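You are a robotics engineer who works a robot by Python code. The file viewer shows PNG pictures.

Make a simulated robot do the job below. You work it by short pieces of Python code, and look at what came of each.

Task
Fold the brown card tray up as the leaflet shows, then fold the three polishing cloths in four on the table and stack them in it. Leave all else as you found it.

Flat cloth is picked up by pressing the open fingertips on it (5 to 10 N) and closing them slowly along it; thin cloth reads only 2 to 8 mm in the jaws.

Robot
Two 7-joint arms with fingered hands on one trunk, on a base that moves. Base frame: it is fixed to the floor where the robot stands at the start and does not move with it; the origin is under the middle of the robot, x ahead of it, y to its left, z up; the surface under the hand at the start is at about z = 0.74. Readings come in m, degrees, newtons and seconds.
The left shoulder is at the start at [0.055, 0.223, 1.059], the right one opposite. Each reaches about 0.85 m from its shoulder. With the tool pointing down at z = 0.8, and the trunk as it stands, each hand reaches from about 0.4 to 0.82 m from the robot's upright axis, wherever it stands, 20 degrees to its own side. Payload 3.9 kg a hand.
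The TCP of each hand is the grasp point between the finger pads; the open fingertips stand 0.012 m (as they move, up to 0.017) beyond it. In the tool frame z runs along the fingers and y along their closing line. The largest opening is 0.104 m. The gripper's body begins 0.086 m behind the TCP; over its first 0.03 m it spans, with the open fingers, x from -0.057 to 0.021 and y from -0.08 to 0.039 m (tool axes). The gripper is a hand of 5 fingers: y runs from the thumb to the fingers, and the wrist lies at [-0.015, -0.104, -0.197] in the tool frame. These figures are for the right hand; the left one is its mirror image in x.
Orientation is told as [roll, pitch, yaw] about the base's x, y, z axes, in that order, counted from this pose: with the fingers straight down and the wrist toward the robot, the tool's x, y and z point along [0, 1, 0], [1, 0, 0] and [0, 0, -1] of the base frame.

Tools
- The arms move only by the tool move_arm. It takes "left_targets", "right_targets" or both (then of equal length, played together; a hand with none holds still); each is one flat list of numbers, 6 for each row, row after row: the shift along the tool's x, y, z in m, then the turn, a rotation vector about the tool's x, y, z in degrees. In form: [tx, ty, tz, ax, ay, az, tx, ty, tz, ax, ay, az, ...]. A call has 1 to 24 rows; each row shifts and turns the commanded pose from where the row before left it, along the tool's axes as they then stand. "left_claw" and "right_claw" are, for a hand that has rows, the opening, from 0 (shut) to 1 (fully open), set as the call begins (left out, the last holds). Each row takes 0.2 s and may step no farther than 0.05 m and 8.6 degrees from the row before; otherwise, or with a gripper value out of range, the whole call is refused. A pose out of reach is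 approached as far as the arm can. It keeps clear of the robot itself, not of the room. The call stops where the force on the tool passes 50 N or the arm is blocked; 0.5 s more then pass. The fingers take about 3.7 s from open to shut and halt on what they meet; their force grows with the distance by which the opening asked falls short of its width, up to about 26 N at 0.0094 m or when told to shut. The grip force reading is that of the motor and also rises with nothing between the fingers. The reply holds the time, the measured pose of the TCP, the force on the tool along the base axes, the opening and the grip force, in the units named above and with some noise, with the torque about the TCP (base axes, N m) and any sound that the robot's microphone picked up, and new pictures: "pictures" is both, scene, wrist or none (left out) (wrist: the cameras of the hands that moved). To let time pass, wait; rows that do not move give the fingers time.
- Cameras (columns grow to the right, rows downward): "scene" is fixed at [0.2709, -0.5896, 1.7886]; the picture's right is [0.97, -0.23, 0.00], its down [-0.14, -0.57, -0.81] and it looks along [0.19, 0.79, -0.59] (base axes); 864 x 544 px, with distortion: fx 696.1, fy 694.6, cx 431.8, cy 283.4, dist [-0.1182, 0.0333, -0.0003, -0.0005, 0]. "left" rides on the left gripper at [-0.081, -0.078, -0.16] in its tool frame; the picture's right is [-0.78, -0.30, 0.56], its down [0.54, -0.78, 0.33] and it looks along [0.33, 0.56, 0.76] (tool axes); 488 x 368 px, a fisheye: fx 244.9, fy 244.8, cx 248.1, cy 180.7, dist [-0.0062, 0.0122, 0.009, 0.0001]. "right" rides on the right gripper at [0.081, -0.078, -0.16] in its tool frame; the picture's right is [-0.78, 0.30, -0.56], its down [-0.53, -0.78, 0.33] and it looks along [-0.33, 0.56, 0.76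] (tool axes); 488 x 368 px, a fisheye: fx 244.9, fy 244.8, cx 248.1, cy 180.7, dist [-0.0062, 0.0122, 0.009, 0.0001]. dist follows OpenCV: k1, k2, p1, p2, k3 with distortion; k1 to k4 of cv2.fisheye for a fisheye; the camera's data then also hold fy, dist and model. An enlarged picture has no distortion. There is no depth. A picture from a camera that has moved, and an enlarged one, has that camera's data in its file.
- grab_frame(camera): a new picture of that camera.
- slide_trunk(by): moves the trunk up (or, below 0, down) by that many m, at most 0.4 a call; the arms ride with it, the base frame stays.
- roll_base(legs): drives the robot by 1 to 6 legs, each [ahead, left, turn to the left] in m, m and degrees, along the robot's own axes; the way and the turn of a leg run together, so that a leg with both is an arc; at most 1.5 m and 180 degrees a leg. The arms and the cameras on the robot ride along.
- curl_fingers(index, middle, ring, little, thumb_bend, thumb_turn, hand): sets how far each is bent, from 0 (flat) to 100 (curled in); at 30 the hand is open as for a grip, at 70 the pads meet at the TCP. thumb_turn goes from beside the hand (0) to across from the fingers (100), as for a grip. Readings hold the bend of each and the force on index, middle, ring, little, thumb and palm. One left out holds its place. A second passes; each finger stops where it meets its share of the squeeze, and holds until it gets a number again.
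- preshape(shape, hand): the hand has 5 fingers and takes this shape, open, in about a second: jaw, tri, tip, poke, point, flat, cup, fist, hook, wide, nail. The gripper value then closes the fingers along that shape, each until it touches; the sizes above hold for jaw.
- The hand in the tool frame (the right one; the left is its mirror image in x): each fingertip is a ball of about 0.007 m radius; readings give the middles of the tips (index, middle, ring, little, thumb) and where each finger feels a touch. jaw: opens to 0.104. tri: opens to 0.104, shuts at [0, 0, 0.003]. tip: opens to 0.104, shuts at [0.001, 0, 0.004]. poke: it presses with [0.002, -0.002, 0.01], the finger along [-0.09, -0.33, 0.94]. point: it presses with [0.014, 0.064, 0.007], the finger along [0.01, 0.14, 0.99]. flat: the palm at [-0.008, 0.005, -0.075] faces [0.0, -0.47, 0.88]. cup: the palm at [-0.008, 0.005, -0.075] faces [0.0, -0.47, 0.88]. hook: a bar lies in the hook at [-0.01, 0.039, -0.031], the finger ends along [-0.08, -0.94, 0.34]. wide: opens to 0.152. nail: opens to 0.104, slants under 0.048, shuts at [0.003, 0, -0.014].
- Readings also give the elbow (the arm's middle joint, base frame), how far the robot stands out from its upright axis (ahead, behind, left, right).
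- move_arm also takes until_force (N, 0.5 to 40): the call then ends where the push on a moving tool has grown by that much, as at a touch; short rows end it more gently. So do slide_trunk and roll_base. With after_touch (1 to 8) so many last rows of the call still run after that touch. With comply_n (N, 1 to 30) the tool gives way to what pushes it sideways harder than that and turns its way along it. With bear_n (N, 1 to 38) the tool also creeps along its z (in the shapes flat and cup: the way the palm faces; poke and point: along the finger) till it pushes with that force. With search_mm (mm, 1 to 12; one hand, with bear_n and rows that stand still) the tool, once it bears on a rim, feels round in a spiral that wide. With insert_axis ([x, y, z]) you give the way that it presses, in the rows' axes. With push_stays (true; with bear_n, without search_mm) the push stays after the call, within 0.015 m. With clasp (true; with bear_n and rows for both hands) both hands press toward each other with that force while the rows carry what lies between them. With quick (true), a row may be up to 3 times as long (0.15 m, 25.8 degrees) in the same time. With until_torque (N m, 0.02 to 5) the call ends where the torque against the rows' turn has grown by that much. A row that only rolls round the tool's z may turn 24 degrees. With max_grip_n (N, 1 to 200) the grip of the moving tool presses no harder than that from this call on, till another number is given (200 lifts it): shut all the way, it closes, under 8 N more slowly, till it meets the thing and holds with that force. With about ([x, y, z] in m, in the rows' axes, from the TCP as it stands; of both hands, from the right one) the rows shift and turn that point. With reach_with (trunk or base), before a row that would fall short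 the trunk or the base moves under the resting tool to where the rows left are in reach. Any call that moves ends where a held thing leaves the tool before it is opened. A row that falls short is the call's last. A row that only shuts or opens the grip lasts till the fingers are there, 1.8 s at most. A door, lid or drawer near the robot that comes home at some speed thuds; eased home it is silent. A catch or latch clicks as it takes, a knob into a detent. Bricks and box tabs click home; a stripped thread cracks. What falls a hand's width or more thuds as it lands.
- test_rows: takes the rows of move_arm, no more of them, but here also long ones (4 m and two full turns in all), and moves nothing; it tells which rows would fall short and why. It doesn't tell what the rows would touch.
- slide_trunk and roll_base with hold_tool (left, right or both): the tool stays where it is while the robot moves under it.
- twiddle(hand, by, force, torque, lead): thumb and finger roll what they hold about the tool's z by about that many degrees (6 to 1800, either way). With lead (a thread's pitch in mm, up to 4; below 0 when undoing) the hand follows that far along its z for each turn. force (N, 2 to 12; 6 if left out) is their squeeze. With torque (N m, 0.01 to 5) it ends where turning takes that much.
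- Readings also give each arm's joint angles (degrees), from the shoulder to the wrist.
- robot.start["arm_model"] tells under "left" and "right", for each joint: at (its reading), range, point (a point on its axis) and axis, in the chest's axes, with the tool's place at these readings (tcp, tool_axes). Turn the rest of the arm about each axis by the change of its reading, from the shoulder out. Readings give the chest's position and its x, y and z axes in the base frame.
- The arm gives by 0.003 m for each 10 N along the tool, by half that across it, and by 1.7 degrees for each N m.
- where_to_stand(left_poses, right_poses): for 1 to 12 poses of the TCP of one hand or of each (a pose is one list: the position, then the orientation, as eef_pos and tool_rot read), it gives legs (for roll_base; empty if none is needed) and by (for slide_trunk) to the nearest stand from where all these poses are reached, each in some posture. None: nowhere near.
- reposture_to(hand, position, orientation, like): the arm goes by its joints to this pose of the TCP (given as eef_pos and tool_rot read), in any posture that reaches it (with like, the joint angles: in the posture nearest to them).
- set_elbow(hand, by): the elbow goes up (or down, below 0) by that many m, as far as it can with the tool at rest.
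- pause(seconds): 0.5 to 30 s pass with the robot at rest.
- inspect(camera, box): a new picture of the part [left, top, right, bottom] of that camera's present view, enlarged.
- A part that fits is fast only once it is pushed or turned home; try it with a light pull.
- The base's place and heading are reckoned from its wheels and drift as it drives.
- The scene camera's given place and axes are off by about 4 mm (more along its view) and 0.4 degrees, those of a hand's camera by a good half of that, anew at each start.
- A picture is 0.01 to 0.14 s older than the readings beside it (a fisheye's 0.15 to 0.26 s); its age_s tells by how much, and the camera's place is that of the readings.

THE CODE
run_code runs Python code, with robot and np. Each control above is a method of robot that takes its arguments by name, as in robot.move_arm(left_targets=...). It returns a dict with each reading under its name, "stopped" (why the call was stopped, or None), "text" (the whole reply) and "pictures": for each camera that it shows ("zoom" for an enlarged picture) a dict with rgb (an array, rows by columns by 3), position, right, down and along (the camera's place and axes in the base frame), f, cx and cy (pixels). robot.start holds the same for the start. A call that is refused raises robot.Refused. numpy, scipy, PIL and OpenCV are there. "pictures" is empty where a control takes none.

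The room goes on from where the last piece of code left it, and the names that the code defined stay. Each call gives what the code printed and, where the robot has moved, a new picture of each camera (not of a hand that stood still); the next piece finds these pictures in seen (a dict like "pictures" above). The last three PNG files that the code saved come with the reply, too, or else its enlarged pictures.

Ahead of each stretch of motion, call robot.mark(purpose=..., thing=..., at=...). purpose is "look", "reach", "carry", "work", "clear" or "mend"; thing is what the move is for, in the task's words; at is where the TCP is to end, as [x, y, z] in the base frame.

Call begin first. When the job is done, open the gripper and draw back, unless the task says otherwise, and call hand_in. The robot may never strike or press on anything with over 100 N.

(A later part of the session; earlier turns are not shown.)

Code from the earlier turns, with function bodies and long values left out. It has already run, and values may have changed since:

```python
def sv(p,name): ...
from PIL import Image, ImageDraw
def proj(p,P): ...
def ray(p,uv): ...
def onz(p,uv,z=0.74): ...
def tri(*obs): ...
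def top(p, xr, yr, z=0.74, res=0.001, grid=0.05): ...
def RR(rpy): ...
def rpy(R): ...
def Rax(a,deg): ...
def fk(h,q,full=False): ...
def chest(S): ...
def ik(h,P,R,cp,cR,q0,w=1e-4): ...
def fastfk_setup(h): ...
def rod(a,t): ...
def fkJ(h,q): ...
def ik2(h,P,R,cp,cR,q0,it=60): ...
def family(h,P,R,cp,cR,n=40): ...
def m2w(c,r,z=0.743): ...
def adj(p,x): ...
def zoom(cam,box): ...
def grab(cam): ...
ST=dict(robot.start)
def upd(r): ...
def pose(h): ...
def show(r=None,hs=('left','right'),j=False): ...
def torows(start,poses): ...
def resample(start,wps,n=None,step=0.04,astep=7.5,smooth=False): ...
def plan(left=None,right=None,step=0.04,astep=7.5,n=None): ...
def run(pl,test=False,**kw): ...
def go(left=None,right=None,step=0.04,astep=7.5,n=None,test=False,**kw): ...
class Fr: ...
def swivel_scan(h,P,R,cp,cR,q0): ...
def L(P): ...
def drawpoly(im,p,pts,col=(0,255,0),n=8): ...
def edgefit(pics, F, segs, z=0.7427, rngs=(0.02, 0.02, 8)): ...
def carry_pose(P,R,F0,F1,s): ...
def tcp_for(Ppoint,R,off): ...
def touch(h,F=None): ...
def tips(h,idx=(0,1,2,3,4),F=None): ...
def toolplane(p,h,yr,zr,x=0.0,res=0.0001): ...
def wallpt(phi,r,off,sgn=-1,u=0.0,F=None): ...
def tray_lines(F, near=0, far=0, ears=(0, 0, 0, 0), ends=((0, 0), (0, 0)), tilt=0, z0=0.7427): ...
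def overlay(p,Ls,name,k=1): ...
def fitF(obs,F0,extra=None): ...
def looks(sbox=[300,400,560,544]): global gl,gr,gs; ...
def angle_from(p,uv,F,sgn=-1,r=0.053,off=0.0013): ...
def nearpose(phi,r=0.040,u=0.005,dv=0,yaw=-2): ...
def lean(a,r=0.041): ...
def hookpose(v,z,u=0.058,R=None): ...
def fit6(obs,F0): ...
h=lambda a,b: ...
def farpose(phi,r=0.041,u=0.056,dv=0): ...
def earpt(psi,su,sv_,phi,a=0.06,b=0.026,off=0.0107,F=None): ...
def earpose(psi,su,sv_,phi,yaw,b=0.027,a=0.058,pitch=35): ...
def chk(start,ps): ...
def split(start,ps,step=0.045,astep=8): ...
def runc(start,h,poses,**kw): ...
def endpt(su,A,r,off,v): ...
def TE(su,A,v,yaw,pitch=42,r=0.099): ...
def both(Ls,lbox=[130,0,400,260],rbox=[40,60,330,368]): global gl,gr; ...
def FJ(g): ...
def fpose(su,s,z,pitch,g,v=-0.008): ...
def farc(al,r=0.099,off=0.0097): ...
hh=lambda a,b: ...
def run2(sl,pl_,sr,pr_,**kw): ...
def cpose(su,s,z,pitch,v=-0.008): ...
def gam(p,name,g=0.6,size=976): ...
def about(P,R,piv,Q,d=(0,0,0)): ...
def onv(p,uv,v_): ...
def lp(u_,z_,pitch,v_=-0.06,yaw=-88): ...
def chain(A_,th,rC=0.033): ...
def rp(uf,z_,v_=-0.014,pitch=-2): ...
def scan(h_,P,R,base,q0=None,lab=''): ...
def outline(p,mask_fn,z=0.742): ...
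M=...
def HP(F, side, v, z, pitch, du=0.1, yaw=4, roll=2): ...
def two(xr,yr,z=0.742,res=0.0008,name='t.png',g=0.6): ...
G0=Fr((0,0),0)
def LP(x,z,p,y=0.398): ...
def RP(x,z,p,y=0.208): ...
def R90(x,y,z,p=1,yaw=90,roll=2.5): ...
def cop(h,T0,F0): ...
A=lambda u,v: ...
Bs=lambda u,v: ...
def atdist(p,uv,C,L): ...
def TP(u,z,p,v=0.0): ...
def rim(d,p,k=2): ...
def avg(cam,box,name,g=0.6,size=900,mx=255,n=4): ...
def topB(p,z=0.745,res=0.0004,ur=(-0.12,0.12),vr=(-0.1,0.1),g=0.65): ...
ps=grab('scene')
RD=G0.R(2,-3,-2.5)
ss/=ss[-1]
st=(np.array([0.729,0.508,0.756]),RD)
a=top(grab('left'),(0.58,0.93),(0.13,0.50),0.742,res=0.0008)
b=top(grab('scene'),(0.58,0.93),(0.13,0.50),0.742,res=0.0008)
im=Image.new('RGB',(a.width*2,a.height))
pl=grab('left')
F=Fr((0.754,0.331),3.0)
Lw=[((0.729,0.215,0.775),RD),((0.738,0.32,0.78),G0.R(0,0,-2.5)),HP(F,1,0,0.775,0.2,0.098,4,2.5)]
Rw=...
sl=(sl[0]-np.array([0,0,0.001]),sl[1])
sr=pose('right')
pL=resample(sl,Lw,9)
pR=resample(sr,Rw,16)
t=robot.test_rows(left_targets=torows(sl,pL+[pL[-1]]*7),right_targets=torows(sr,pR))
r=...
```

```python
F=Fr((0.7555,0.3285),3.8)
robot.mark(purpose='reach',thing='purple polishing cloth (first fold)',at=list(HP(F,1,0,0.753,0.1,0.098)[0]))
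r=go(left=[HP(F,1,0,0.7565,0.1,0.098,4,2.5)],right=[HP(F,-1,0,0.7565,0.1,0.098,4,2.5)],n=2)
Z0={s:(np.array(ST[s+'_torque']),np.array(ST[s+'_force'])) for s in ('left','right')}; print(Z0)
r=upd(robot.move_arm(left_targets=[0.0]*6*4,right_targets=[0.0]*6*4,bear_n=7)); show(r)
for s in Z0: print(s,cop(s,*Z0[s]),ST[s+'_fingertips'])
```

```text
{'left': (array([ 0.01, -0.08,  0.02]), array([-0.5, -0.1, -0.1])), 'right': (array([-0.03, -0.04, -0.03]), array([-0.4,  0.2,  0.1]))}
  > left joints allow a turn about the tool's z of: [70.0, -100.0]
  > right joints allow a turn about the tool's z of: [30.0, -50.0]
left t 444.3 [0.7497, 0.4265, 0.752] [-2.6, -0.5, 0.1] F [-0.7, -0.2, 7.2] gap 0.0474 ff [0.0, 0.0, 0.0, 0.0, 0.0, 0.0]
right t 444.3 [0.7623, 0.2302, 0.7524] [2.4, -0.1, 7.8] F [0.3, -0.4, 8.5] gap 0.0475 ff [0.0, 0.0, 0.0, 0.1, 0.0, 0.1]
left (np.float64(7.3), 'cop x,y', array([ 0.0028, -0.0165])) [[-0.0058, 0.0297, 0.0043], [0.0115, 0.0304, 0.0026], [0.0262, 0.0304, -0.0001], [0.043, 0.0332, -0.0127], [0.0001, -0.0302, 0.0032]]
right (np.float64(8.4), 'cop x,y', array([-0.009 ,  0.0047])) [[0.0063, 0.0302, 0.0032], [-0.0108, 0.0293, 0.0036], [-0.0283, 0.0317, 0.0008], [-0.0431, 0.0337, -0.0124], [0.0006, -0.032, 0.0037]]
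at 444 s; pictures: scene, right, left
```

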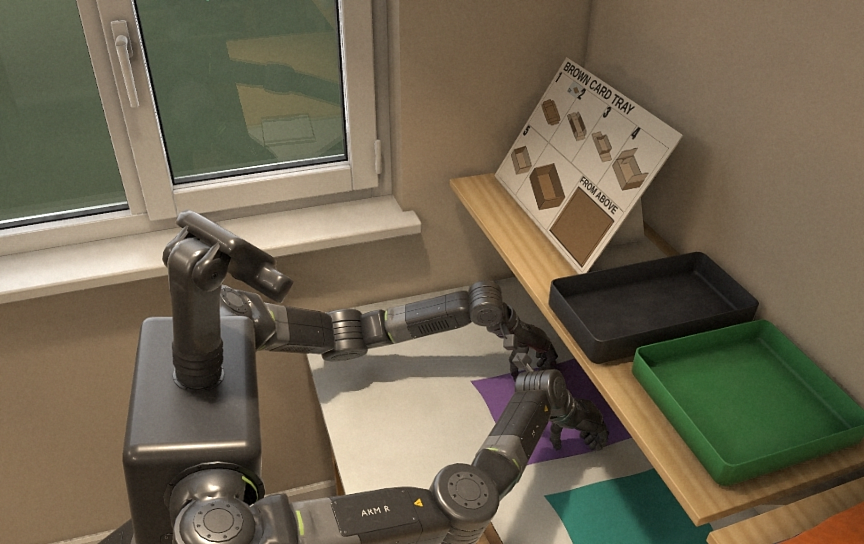

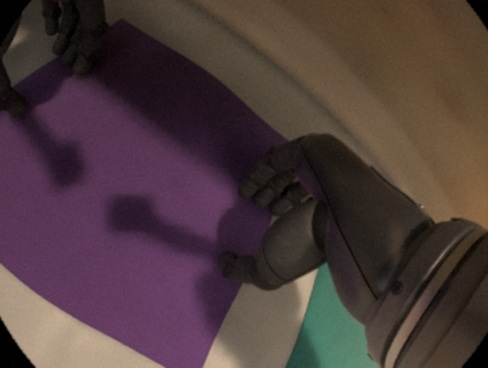

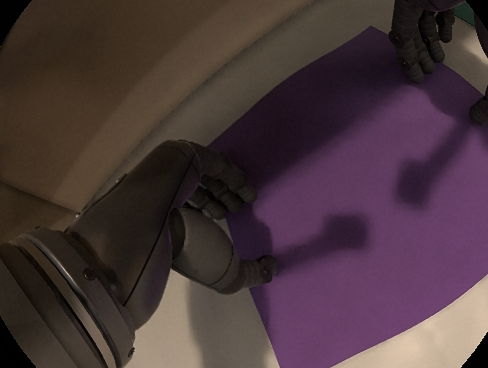

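```python
robot.mark(purpose='work',thing='purple polishing cloth (first fold)',at=list(HP(F,1,0,0.753,0.1,0.098)[0]))
r=upd(robot.move_arm(left_targets=[0,0,0,0.6,0,0]+[0.0]*6*9,right_targets=[0.0]*6*10,bear_n=7,left_claw=0.0,right_claw=0.0)); show(r)
for s in Z0: print(s,ST[s+'_fingertips'])
two((0.58,0.93),(0.15,0.50))
gam(zoom('right',(0,10,140,150)),'b.png',0.55,600)
gam(zoom('left',(370,20,488,138)),'c.png',0.55,600)
```

```text
> left joints allow a turn about the tool's z of: [70.0, -100.0]
  > right joints allow a turn about the tool's z of: [30.0, -50.0]
left t 446.9 [0.7499, 0.4256, 0.7524] [-2.5, 0.2, 0.1] F [-1.0, -0.9, 6.9] gap 0.0 ff [0.1, 0.1, 0.1, 0.0, 0.1, 0.1]
right t 446.9 [0.7615, 0.2309, 0.7532] [2.5, 0.1, 7.8] F [-1.7, -0.2, 8.3] gap 0.0 ff [0.1, 0.0, 0.1, 0.1, 0.0, 0.0]
left [[-0.0064, 0.0029, 0.0043], [0.012, 0.0021, 0.0043], [0.027, -0.0007, 0.0007], [0.0427, 0.0019, -0.012], [0.0005, -0.0106, 0.0037]]
right [[0.0071, 0.0042, 0.0041], [-0.0112, 0.0034, 0.0035], [-0.028, -0.001, 0.0006], [-0.043, 0.0008, -0.0119], [0.0, -0.0098, 0.0036]]
at 447 s; pictures: scene, right, left, t.png, b.png, c.png
```

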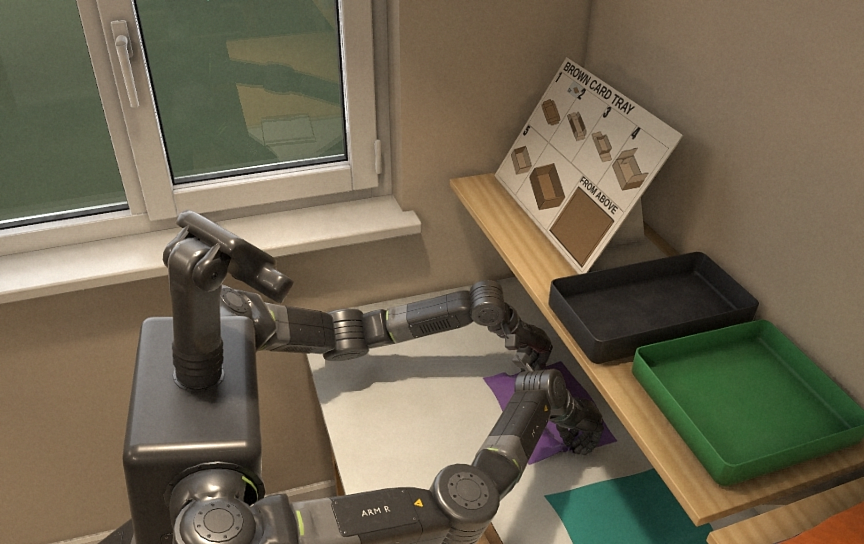

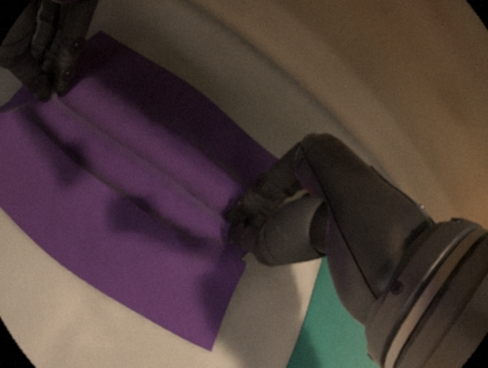

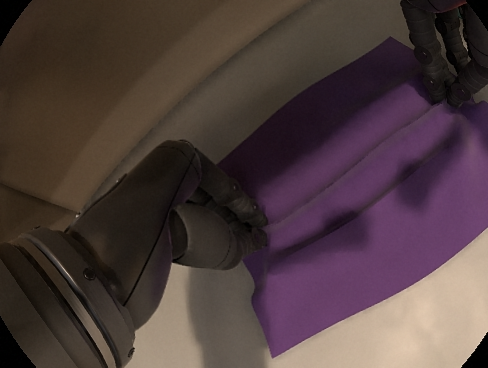

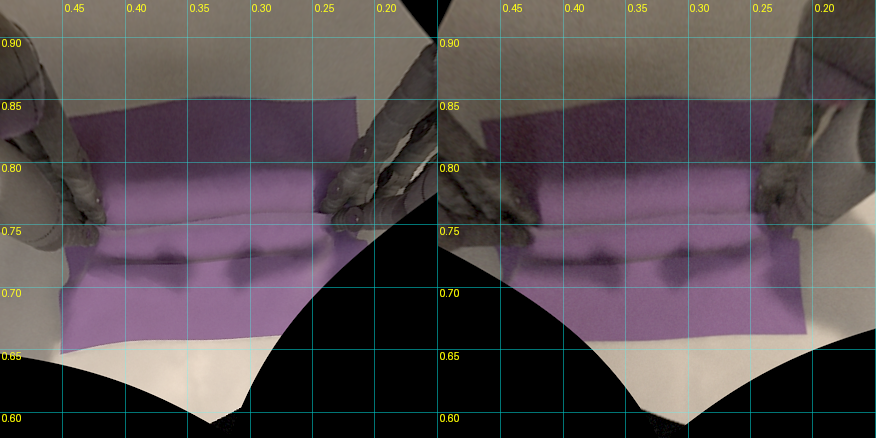

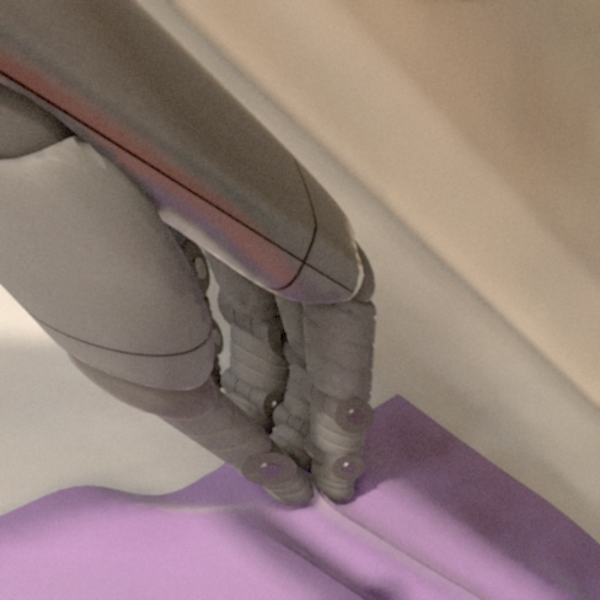

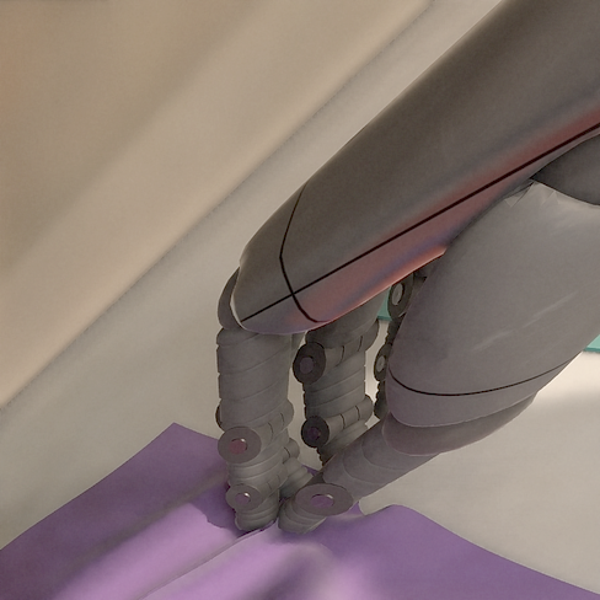

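```python
def LP(x,z,p,y=0.405,yaw=-4): return (np.array([x,y,z]),G0.R(yaw,p,-2.5))
def RP(x,z,p,y=0.210,yaw=4): return (np.array([x,y,z]),G0.R(yaw,p,2.5))
Lw=[LP(0.745,0.785,3,0.423,-1),LP(0.722,0.815,11,0.417,-2),LP(0.695,0.85,18,0.41),LP(0.68,0.882,22)]
Rw=[RP(0.755,0.785,3,0.228,7),RP(0.728,0.815,11,0.222,6),RP(0.697,0.85,18,0.215),RP(0.68,0.882,22)]
robot.mark(purpose='work',thing='purple polishing cloth (first fold)',at=list(Lw[-1][0]))
sl=pose('left'); sl=(sl[0]-np.array([0,0,0.003]),sl[1]); sr=pose('right'); sr=(sr[0]-np.array([0,0,0.003]),sr[1])
r=run2(sl,resample(sl,Lw,10),sr,resample(sr,Rw,10)); show(r,j=True)
gam(zoom('scene',(440,320,620,500)),'a.png',0.7,900)
```

```text
> left joints allow a turn about the tool's z of: [200.0, -120.0]
  > right joints allow a turn about the tool's z of: [120.0, -170.0]
left t 450.1 [0.6803, 0.4054, 0.8807] [-2.5, -21.7, -4.1] F [-0.4, -1.0, 0.0] gap 0.0 ff [0.0, 0.0, 0.1, 0.0, 0.0, 0.1] q [42.5, 37.4, -16.8, 113.4, 29.3, -74.1, 26.0] el [0.3, 0.568, 0.85]
right t 450.1 [0.6796, 0.2096, 0.8802] [2.6, -21.9, 3.9] F [-0.2, 1.5, 0.2] gap 0.0 ff [0.0, 0.1, 0.1, 0.1, 0.0, 0.1] q [89.9, 12.6, -85.5, 97.0, 23.6, -80.8, 83.2] el [0.455, -0.125, 1.009]
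at 451 s; pictures: scene, right, left, a.png
```

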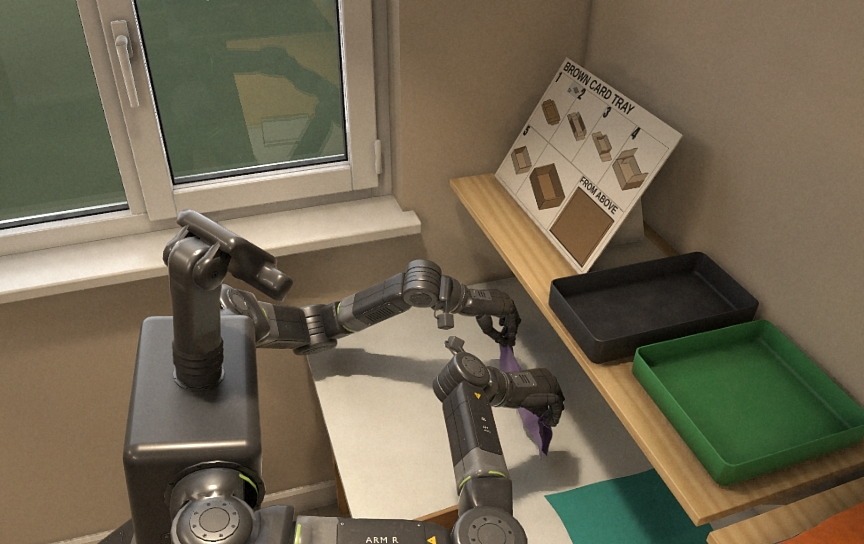

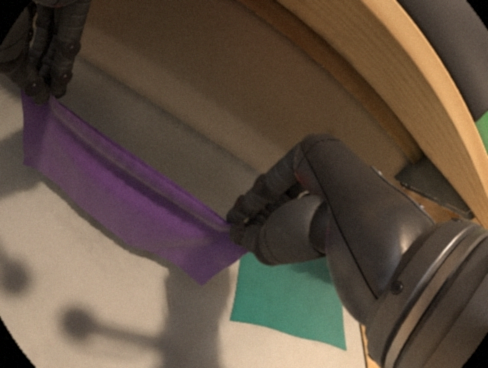

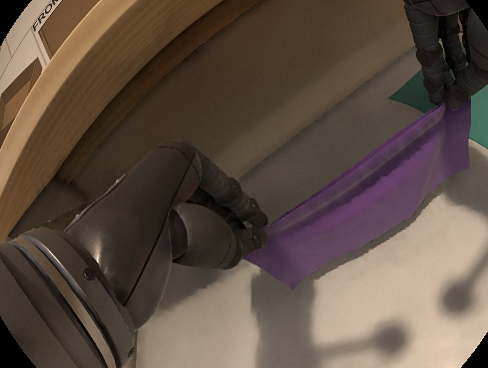

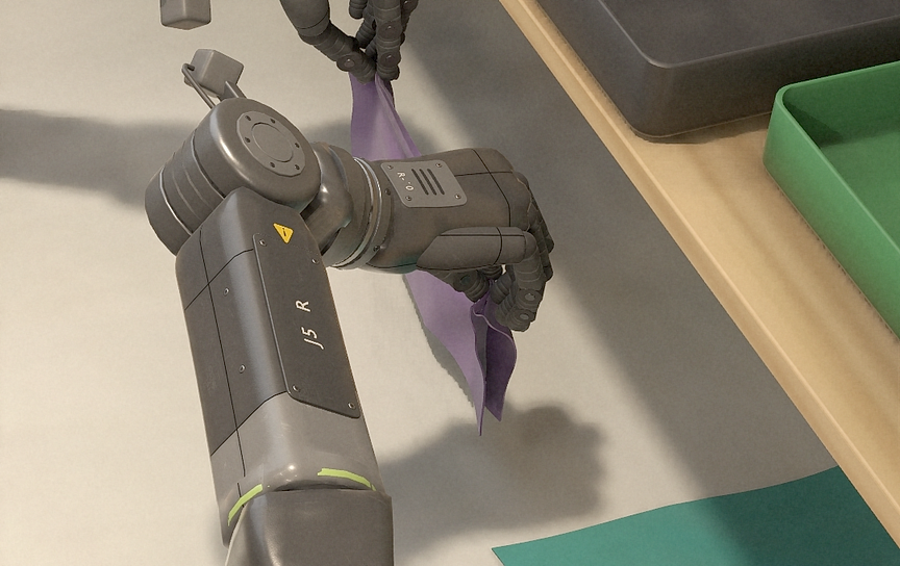

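```python
pl=grab('left'); pr=grab('right')
print(tri((pl,(293,289)),(pr,(24,165))), tri((pl,(470,168)),(pr,(203,285))))
M['purple']
ol=outline(pl,M['purple']); 
for z in (0.76,0.77,0.78):
    print(z,[onz(pl,uv,z).round(3) for uv in ((350,258),(410,220))],[onz(pr,uv,z).round(3) for uv in ((80,208),(130,246))])
```

```text
(array([0.6734, 0.4296, 0.772 ]), [np.float64(0.001107046425899662), np.float64(0.001107046425899744)]) (array([0.6772, 0.1878, 0.7681]), [np.float64(0.0016194204110769619), np.float64(0.0016194204110768398)])
0.76 [array([0.68, 0.36, 0.76]), array([0.677, 0.282, 0.76 ])] [array([0.683, 0.349, 0.76 ]), array([0.68 , 0.279, 0.76 ])]
0.77 [array([0.675, 0.359, 0.77 ]), array([0.672, 0.284, 0.77 ])] [array([0.677, 0.346, 0.77 ]), array([0.674, 0.278, 0.77 ])]
0.78 [array([0.669, 0.358, 0.78 ]), array([0.666, 0.286, 0.78 ])] [array([0.671, 0.343, 0.78 ]), array([0.668, 0.278, 0.78 ])]
at 452 s; pictures: none, as the robot has not moved
```

```python
W=[(0.668,0.866,23),(0.63,0.848,24),(0.59,0.818,25),(0.56,0.785,25),(0.542,0.767,25),(0.533,0.763,25)]
robot.mark(purpose='work',thing='purple polishing cloth (first fold)',at=list(LP(*W[-1])[0]))
t=go(left=[LP(*w) for w in W],right=[RP(*w) for w in W],n=12,test=True)
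if 'every row' in t['text']:
    r=go(left=[LP(*w) for w in W],right=[RP(*w) for w in W],n=12)
    show(r,j=True)
    two((0.45,0.75),(0.12,0.50))
    gam(zoom('scene',(340,320,580,520)),'a.png',0.7,900)
```

```text
12 rows; test: every row is in reach
left fingertips at the last pose, as now bent (base frame): [[0.539, 0.399, 0.761], [0.537, 0.419, 0.76], [0.535, 0.433, 0.76], [0.534, 0.45, 0.773], [0.528, 0.406, 0.757]]
right fingertips at the last pose, as now bent (base frame): [[0.539, 0.216, 0.76], [0.54, 0.198, 0.76], [0.536, 0.182, 0.76], [0.533, 0.166, 0.772], [0.529, 0.208, 0.757]]
  > left joints allow a turn about the tool's z of: [50.0, -80.0]
  > right joints allow a turn about the tool's z of: [20.0, -180.0]
left t 455.2 [0.5328, 0.4053, 0.7629] [-2.2, -25.3, -4.4] F [-0.5, -1.4, -0.1] gap 0.0 ff [0.1, 0.1, 0.0, 0.0, 0.1, 0.0] q [-3.3, 40.5, -5.0, 135.0, 11.4, -53.8, 33.5] el [0.105, 0.586, 0.809]
right t 455.2 [0.534, 0.2093, 0.7623] [2.6, -25.0, 4.1] F [0.0, 1.7, 0.7] gap 0.0 ff [0.0, 0.0, 0.0, 0.0, 0.0, 0.0] q [74.6, 12.0, -100.7, 116.4, 0.3, -98.1, 100.2] el [0.43, -0.122, 0.921]
at 458 s; pictures: scene, right, left, t.png, a.png
```

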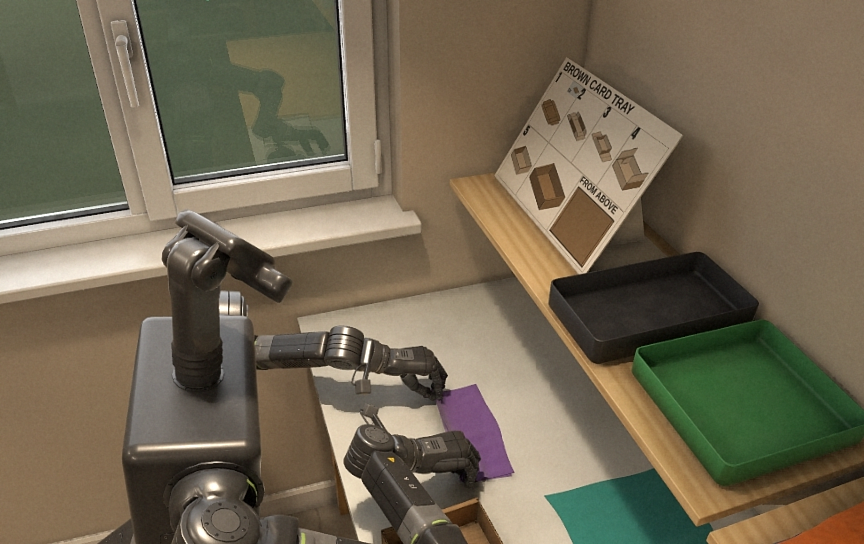

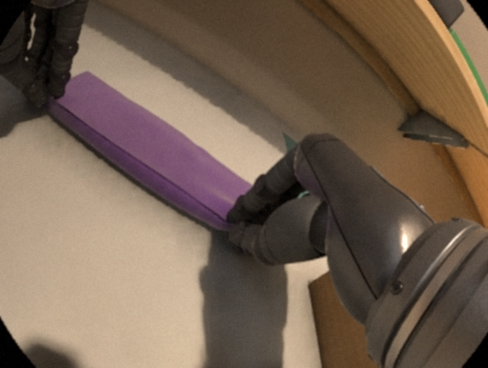

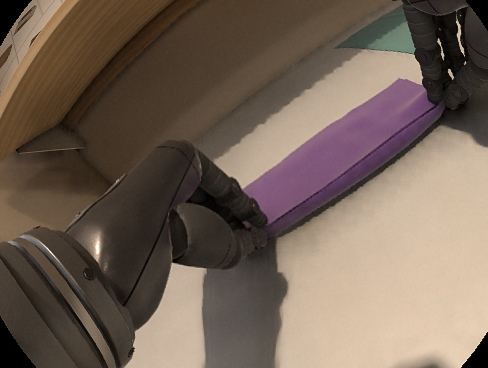

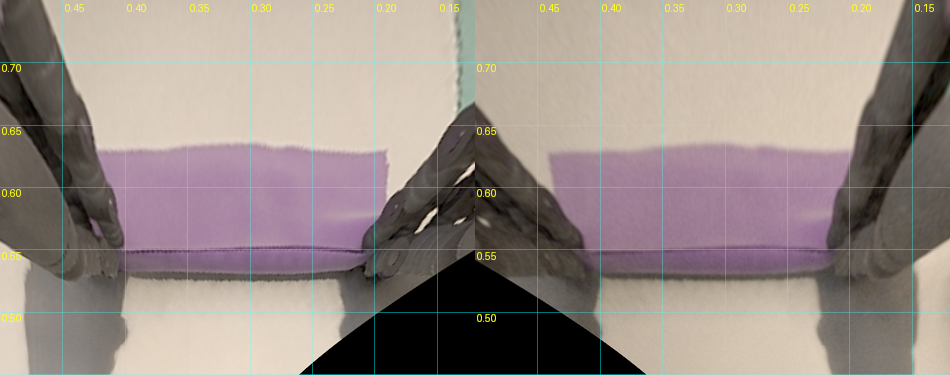

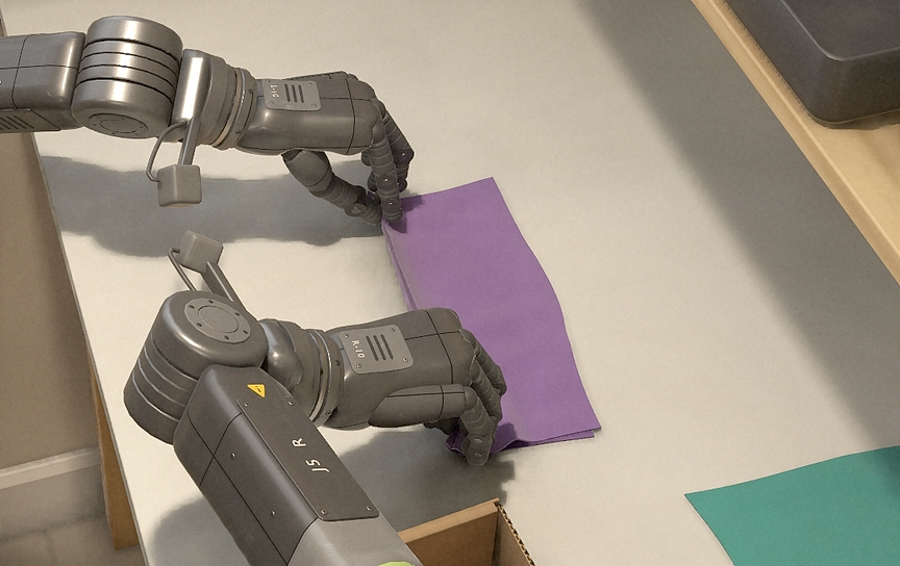

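```python
W=[(0.530,0.763,24),(0.523,0.763,22),(0.515,0.763,20),(0.507,0.763,18),(0.499,0.763,16),(0.492,0.764,14),(0.488,0.770,13),(0.495,0.788,12),(0.515,0.805,12)]
robot.mark(purpose='clear',thing='purple polishing cloth (first fold)',at=list(LP(*W[-1])[0]))
sl=LP(0.533,0.763,25); sr=RP(0.533,0.763,25)
t=robot.test_rows(left_targets=torows(sl,[LP(*w) for w in W]),right_targets=torows(sr,[RP(*w) for w in W])); print(t['text'][:200])
if 'every row' in t['text']:
    r=run2(sl,[LP(*w) for w in W],sr,[RP(*w) for w in W],left_claw=0.35,right_claw=0.35)
    show(r,j=True)
    two((0.45,0.75),(0.12,0.50))
    gam(zoom('scene',(340,320,580,520)),'a.png',0.7,900)
```

```text
every row is in reach
left fingertips at the last pose, as now bent (base frame): [[0.52, 0.399, 0.801], [0.518, 0.418, 0.802], [0.516, 0.433, 0.802], [0.518, 0.449, 0.815], [0.509, 0.406, 0.8]]
right
  > left joints allow a turn about the tool's z of: [240.0, -70.0]
  > right joints allow a turn about the tool's z of: [70.0, -260.0]
left t 461.7 [0.5145, 0.4061, 0.8048] [-2.2, -12.2, -4.2] F [-0.4, -0.3, -0.2] gap 0.0362 ff [0.1, 0.0, 0.1, 0.0, 0.1, 0.1] q [11.7, 47.9, -6.7, 139.5, 29.2, -78.2, 36.4] el [0.169, 0.616, 0.839]
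right t 461.7 [0.5152, 0.2091, 0.8048] [2.3, -12.0, 4.1] F [-0.3, 0.2, 0.4] gap 0.037 ff [0.0, 0.1, 0.1, 0.0, 0.0, 0.0] q [78.1, 11.7, -88.8, 119.6, 21.0, -102.0, 93.9] el [0.439, -0.12, 0.9441]
at 462 s; pictures: scene, right, left, t.png, a.png
```

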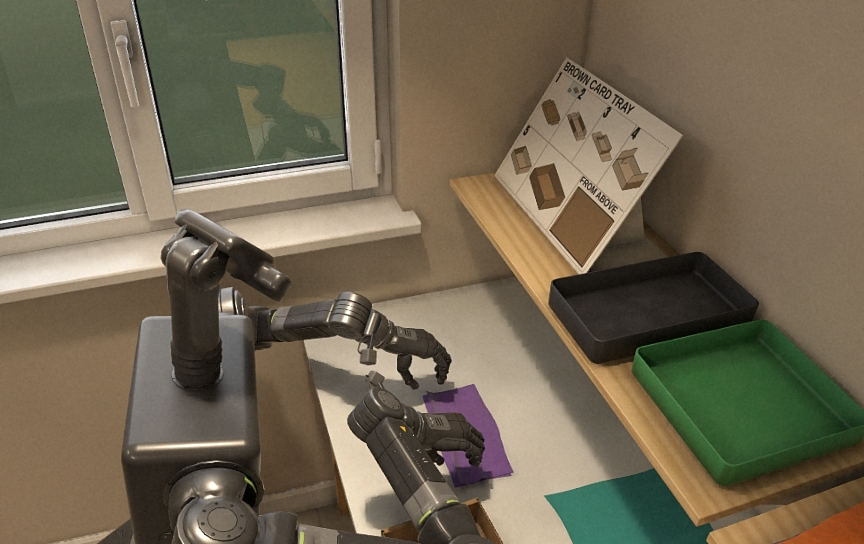

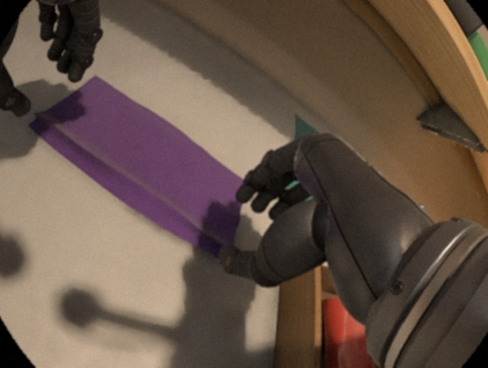

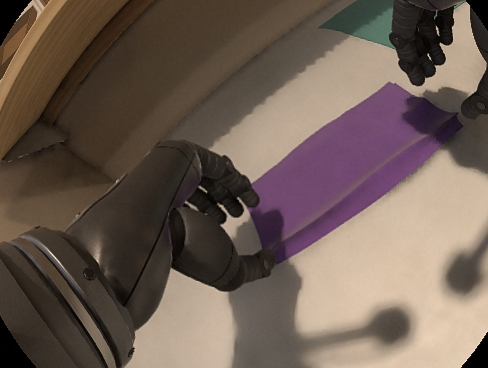

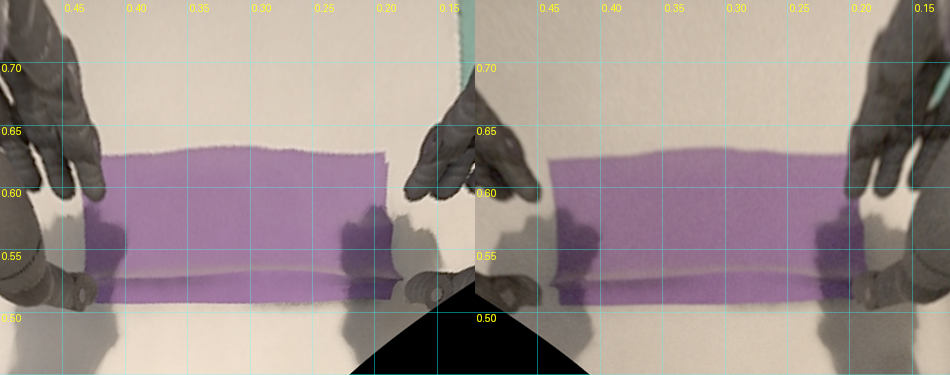

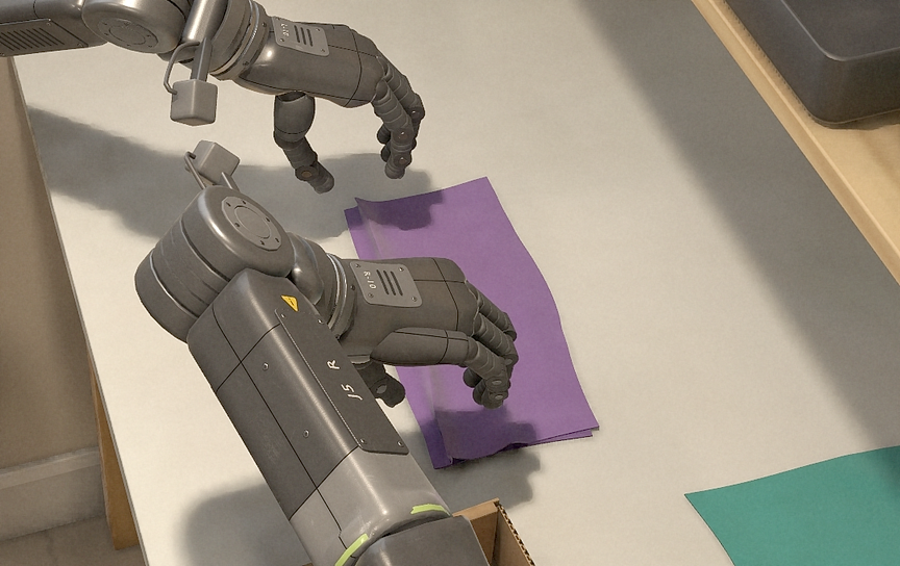

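```python
avg('scene',(440,450,500,500),'a.png',0.55,900,200,2)
avg('scene',(415,380,475,420),'b.png',0.55,900,200,2)
avg('left',(400,90,480,160),'c.png',0.55,700,200,2)
```

```text
at 462 s; pictures: a.png, b.png, c.png
```

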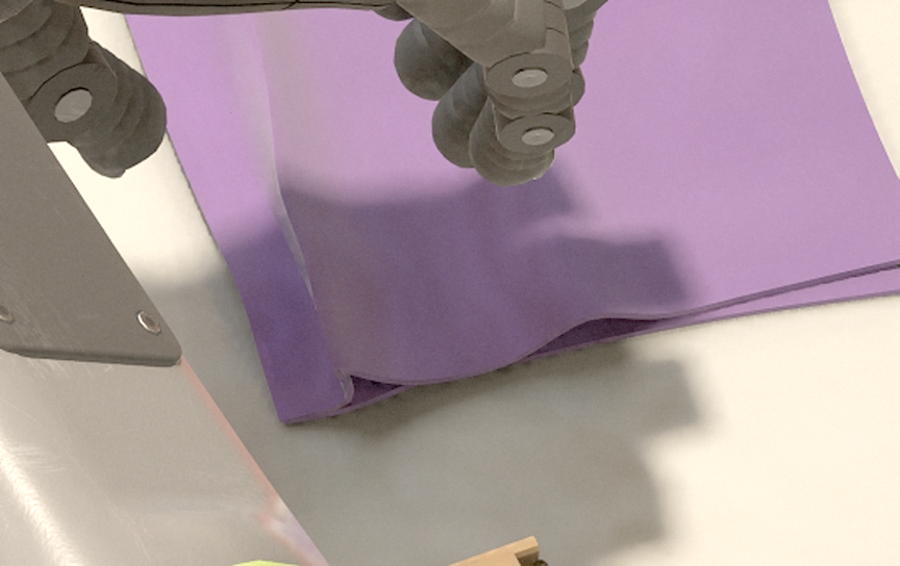

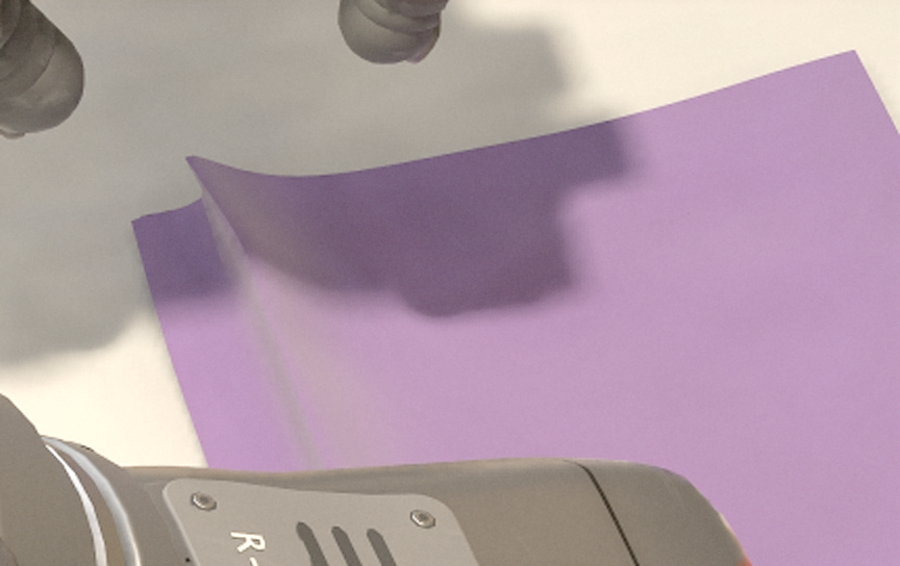

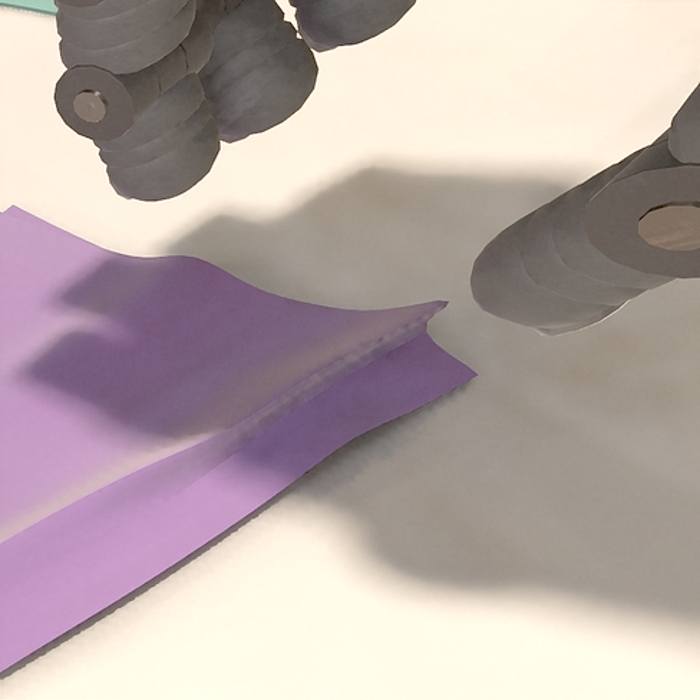

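```python
yc=0.326; xc=0.566
Lw=[((0.57,0.48,0.815),G0.R(0,10,-2)),((0.63,0.545,0.815),G0.R(2,8,-2))]
Rw=[((0.55,0.26,0.81),G0.R(50,6,3)),R90(xc,yc-0.004,0.79,1),R90(xc,yc,0.772,0.2),R90(xc,yc,0.757,0.1)]
robot.mark(purpose='reach',thing='purple polishing cloth (second fold)',at=[xc,yc,0.753])
t=go(left=Lw,right=Rw,n=15,test=True)
if 'every row' in t['text']:
    r=go(left=Lw,right=Rw,n=15,right_claw=0.45,left_claw=0.45)
    T0=np.array(ST['right_torque']); F0=np.array(ST['right_force']); print(T0,F0)
    r=upd(robot.move_arm(right_targets=[0.0]*6*4,bear_n=7))
    show(r,j=True); print(cop('right',T0,F0),ST['right_fingertips'])
    two((0.45,0.75),(0.12,0.50))
```

```text
15 rows; test: every row is in reach
left fingertips at the last pose, as now bent (base frame): [[0.656, 0.54, 0.814], [0.655, 0.557, 0.813], [0.655, 0.573, 0.817], [0.655, 0.588, 0.829], [0.604, 0.544, 0.808]]
right fingertips at the last pose, as now bent (base frame): [[0.56, 0.352, 0.754], [0.577, 0.352, 0.753], [0.594, 0.353, 0.755], [0.61, 0.355, 0.769], [0.566, 0.301, 0.754]]
[-0.08 -0.01  0.  ] [0.  0.3 0.5]
  > right joints allow a turn about the tool's z of: [120.0, -40.0]
left t 466.6 [0.6291, 0.5446, 0.8139] [-2.4, -7.7, 1.9] F [-0.6, 0.1, -0.1] gap 0.0449 ff [0.0, 0.0, 0.0, 0.1, 0.0, 0.0] q [29.5, 52.5, -5.7, 106.4, 45.7, -72.2, 20.0] el [0.228, 0.633, 0.878]
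right t 466.6 [0.5669, 0.3275, 0.7529] [2.2, -0.3, 90.1] F [0.1, -0.4, 7.2] gap 0.0473 ff [0.1, 0.0, 0.1, 0.1, 0.0, 0.0] q [83.7, -0.6, -87.2, 66.3, 94.3, -53.6, -29.6] el [0.452, -0.049, 0.974]
(np.float64(6.7), 'cop x,y', array([-0.009,  0.006])) [[0.0058, 0.0289, 0.004], [-0.0111, 0.0288, 0.0034], [-0.0279, 0.0307, 0.0008], [-0.0429, 0.0329, -0.0132], [0.0001, -0.0317, 0.0026]]
at 467 s; pictures: scene, right, left, t.png
```

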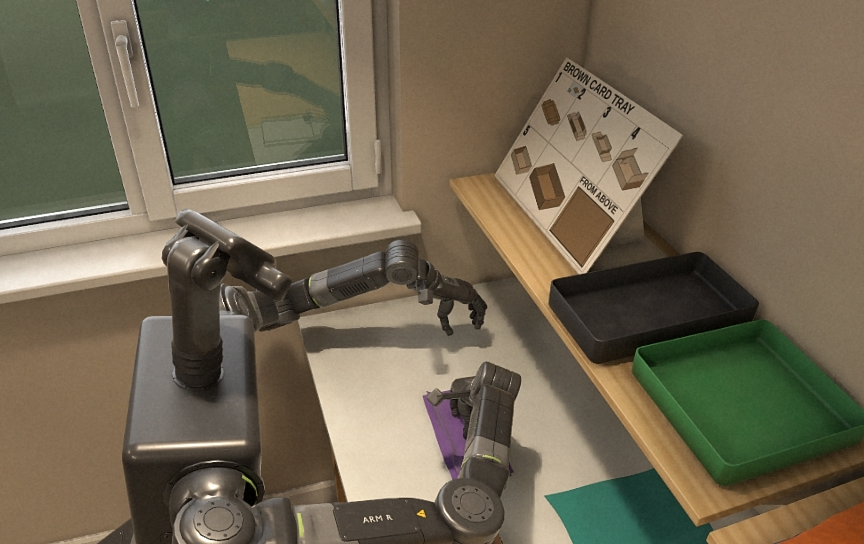

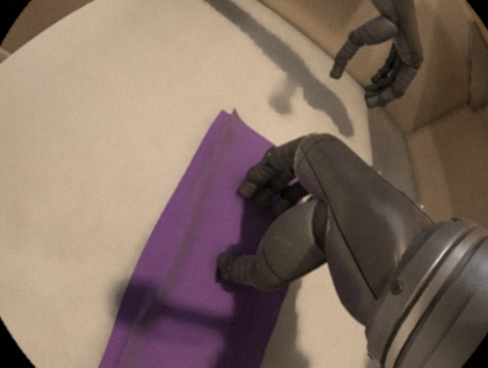

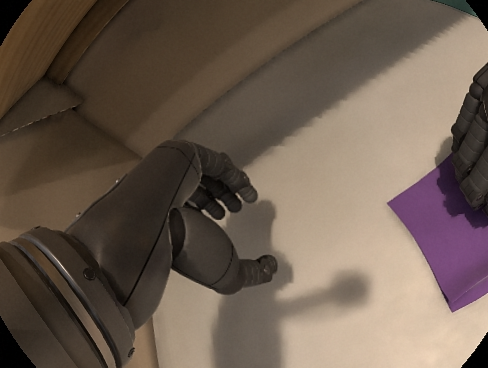

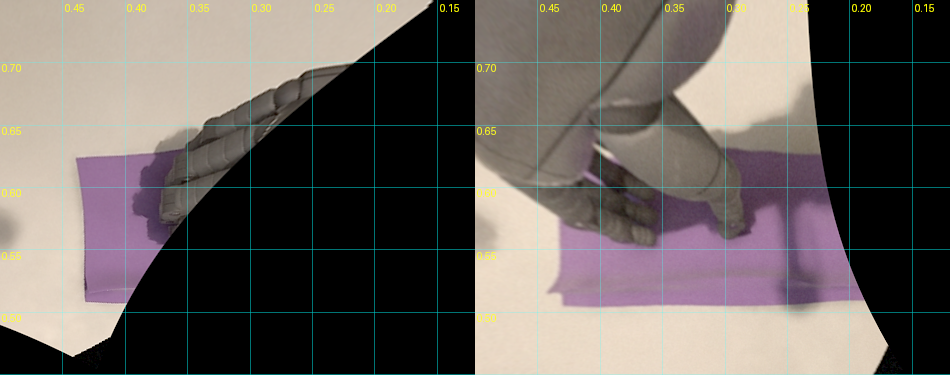

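```python
robot.mark(purpose='work',thing='purple polishing cloth (second fold)',at=[0.566,0.27,0.872])
r=upd(robot.move_arm(right_targets=[0.0]*6*10,bear_n=7,right_claw=0.0))
show(r,('right',)); print(ST['right_fingertips'])
two((0.45,0.75),(0.12,0.50)); gam(zoom('right',(90,110,330,350)),'a.png',0.6,800)
```

```text
> right joints allow a turn about the tool's z of: [120.0, -40.0]
right t 470.9 [0.5672, 0.3271, 0.7539] [2.2, -0.3, 90.1] F [0.6, -1.0, 6.6] gap 0.0 ff [0.1, 0.1, 0.0, 0.0, 0.0, 0.1]
[[0.0065, 0.0048, 0.0041], [-0.0099, 0.0052, 0.0038], [-0.0277, 0.0004, 0.0005], [-0.0431, 0.0018, -0.0128], [0.0004, -0.0103, 0.0045]]
at 471 s; pictures: scene, right, t.png, a.png
```

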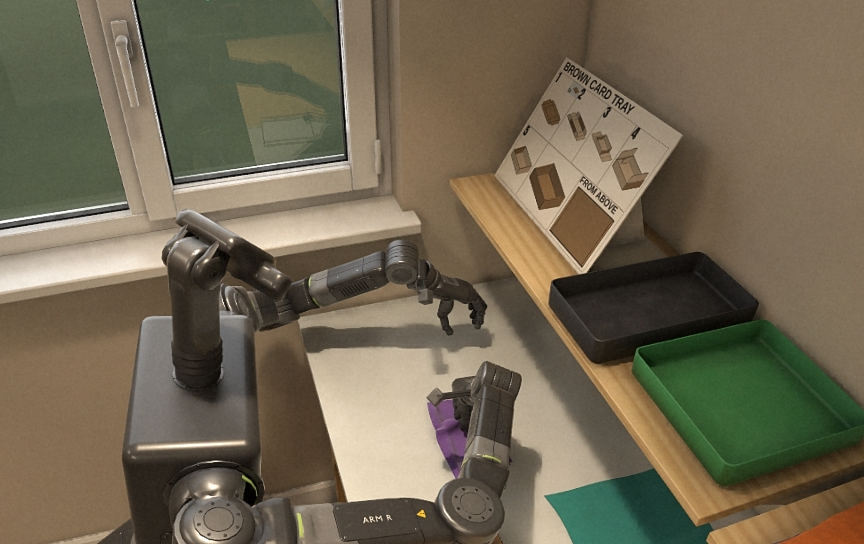

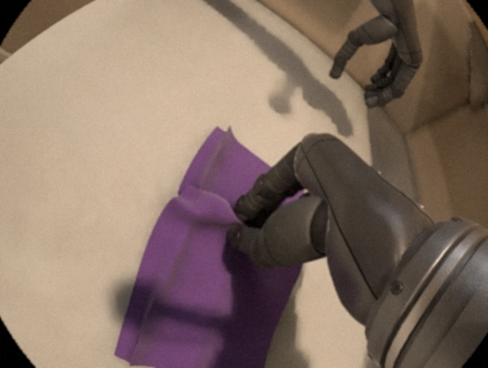

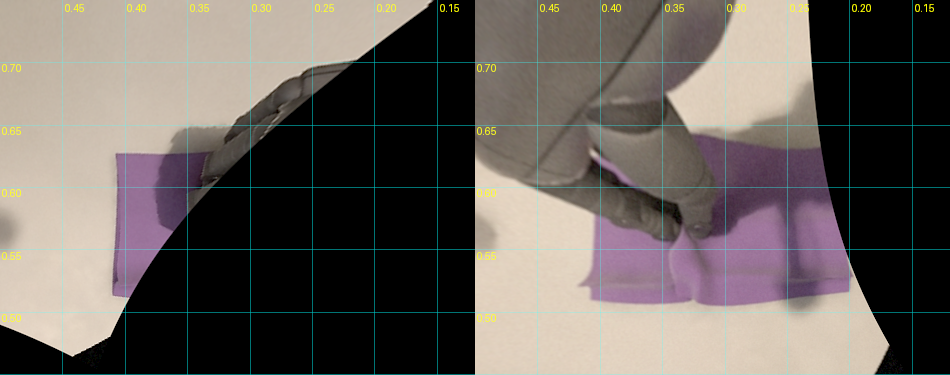

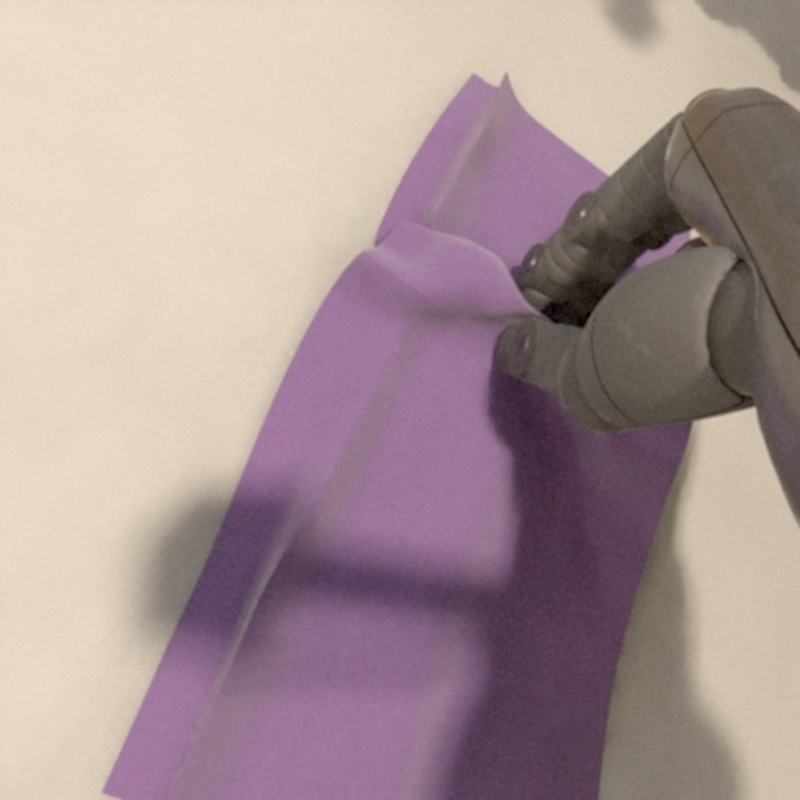

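```python
robot.mark(purpose='mend',thing='purple polishing cloth (pinch off the middle)',at=[0.567,0.3135,0.753])
P,R=pose('right'); st=(P-np.array([0,0,0.0025]),R)
Wp=[(np.array([0.567,y,z]),R) for y,z in [(0.327,0.758),(0.324,0.760),(0.321,0.760),(0.318,0.760),(0.3155,0.760),(0.3135,0.759),(0.3135,0.755)]]
r=runc(st,'right',Wp,right_claw=0.24)
T0=np.array(ST['right_torque']); F0=np.array(ST['right_force']); print(T0,F0)
r=upd(robot.move_arm(right_targets=[0.0]*6*3,bear_n=6)); show(r,('right',)); print(cop('right',T0,F0),ST['right_fingertips'])
two((0.45,0.75),(0.12,0.50)); gam(zoom('right',(90,110,330,350)),'a.png',0.6,800)
```

```text
[-0.06 -0.07 -0.02] [-0.4  0.2  0.6]
  > right joints allow a turn about the tool's z of: [130.0, -50.0]
right t 474.1 [0.566, 0.3136, 0.753] [2.2, -0.3, 90.1] F [0.0, -0.5, 6.6] gap 0.0262 ff [0.0, 0.1, 0.0, 0.0, 0.1, 0.1]
(np.float64(6.0), 'cop x,y', array([ 0.0067, -0.0068])) [[0.0061, 0.0188, 0.0048], [-0.0105, 0.0189, 0.0038], [-0.0286, 0.0206, 0.0008], [-0.0425, 0.0229, -0.0117], [0.0005, -0.0206, 0.003]]
at 474 s; pictures: scene, right, t.png, a.png
```

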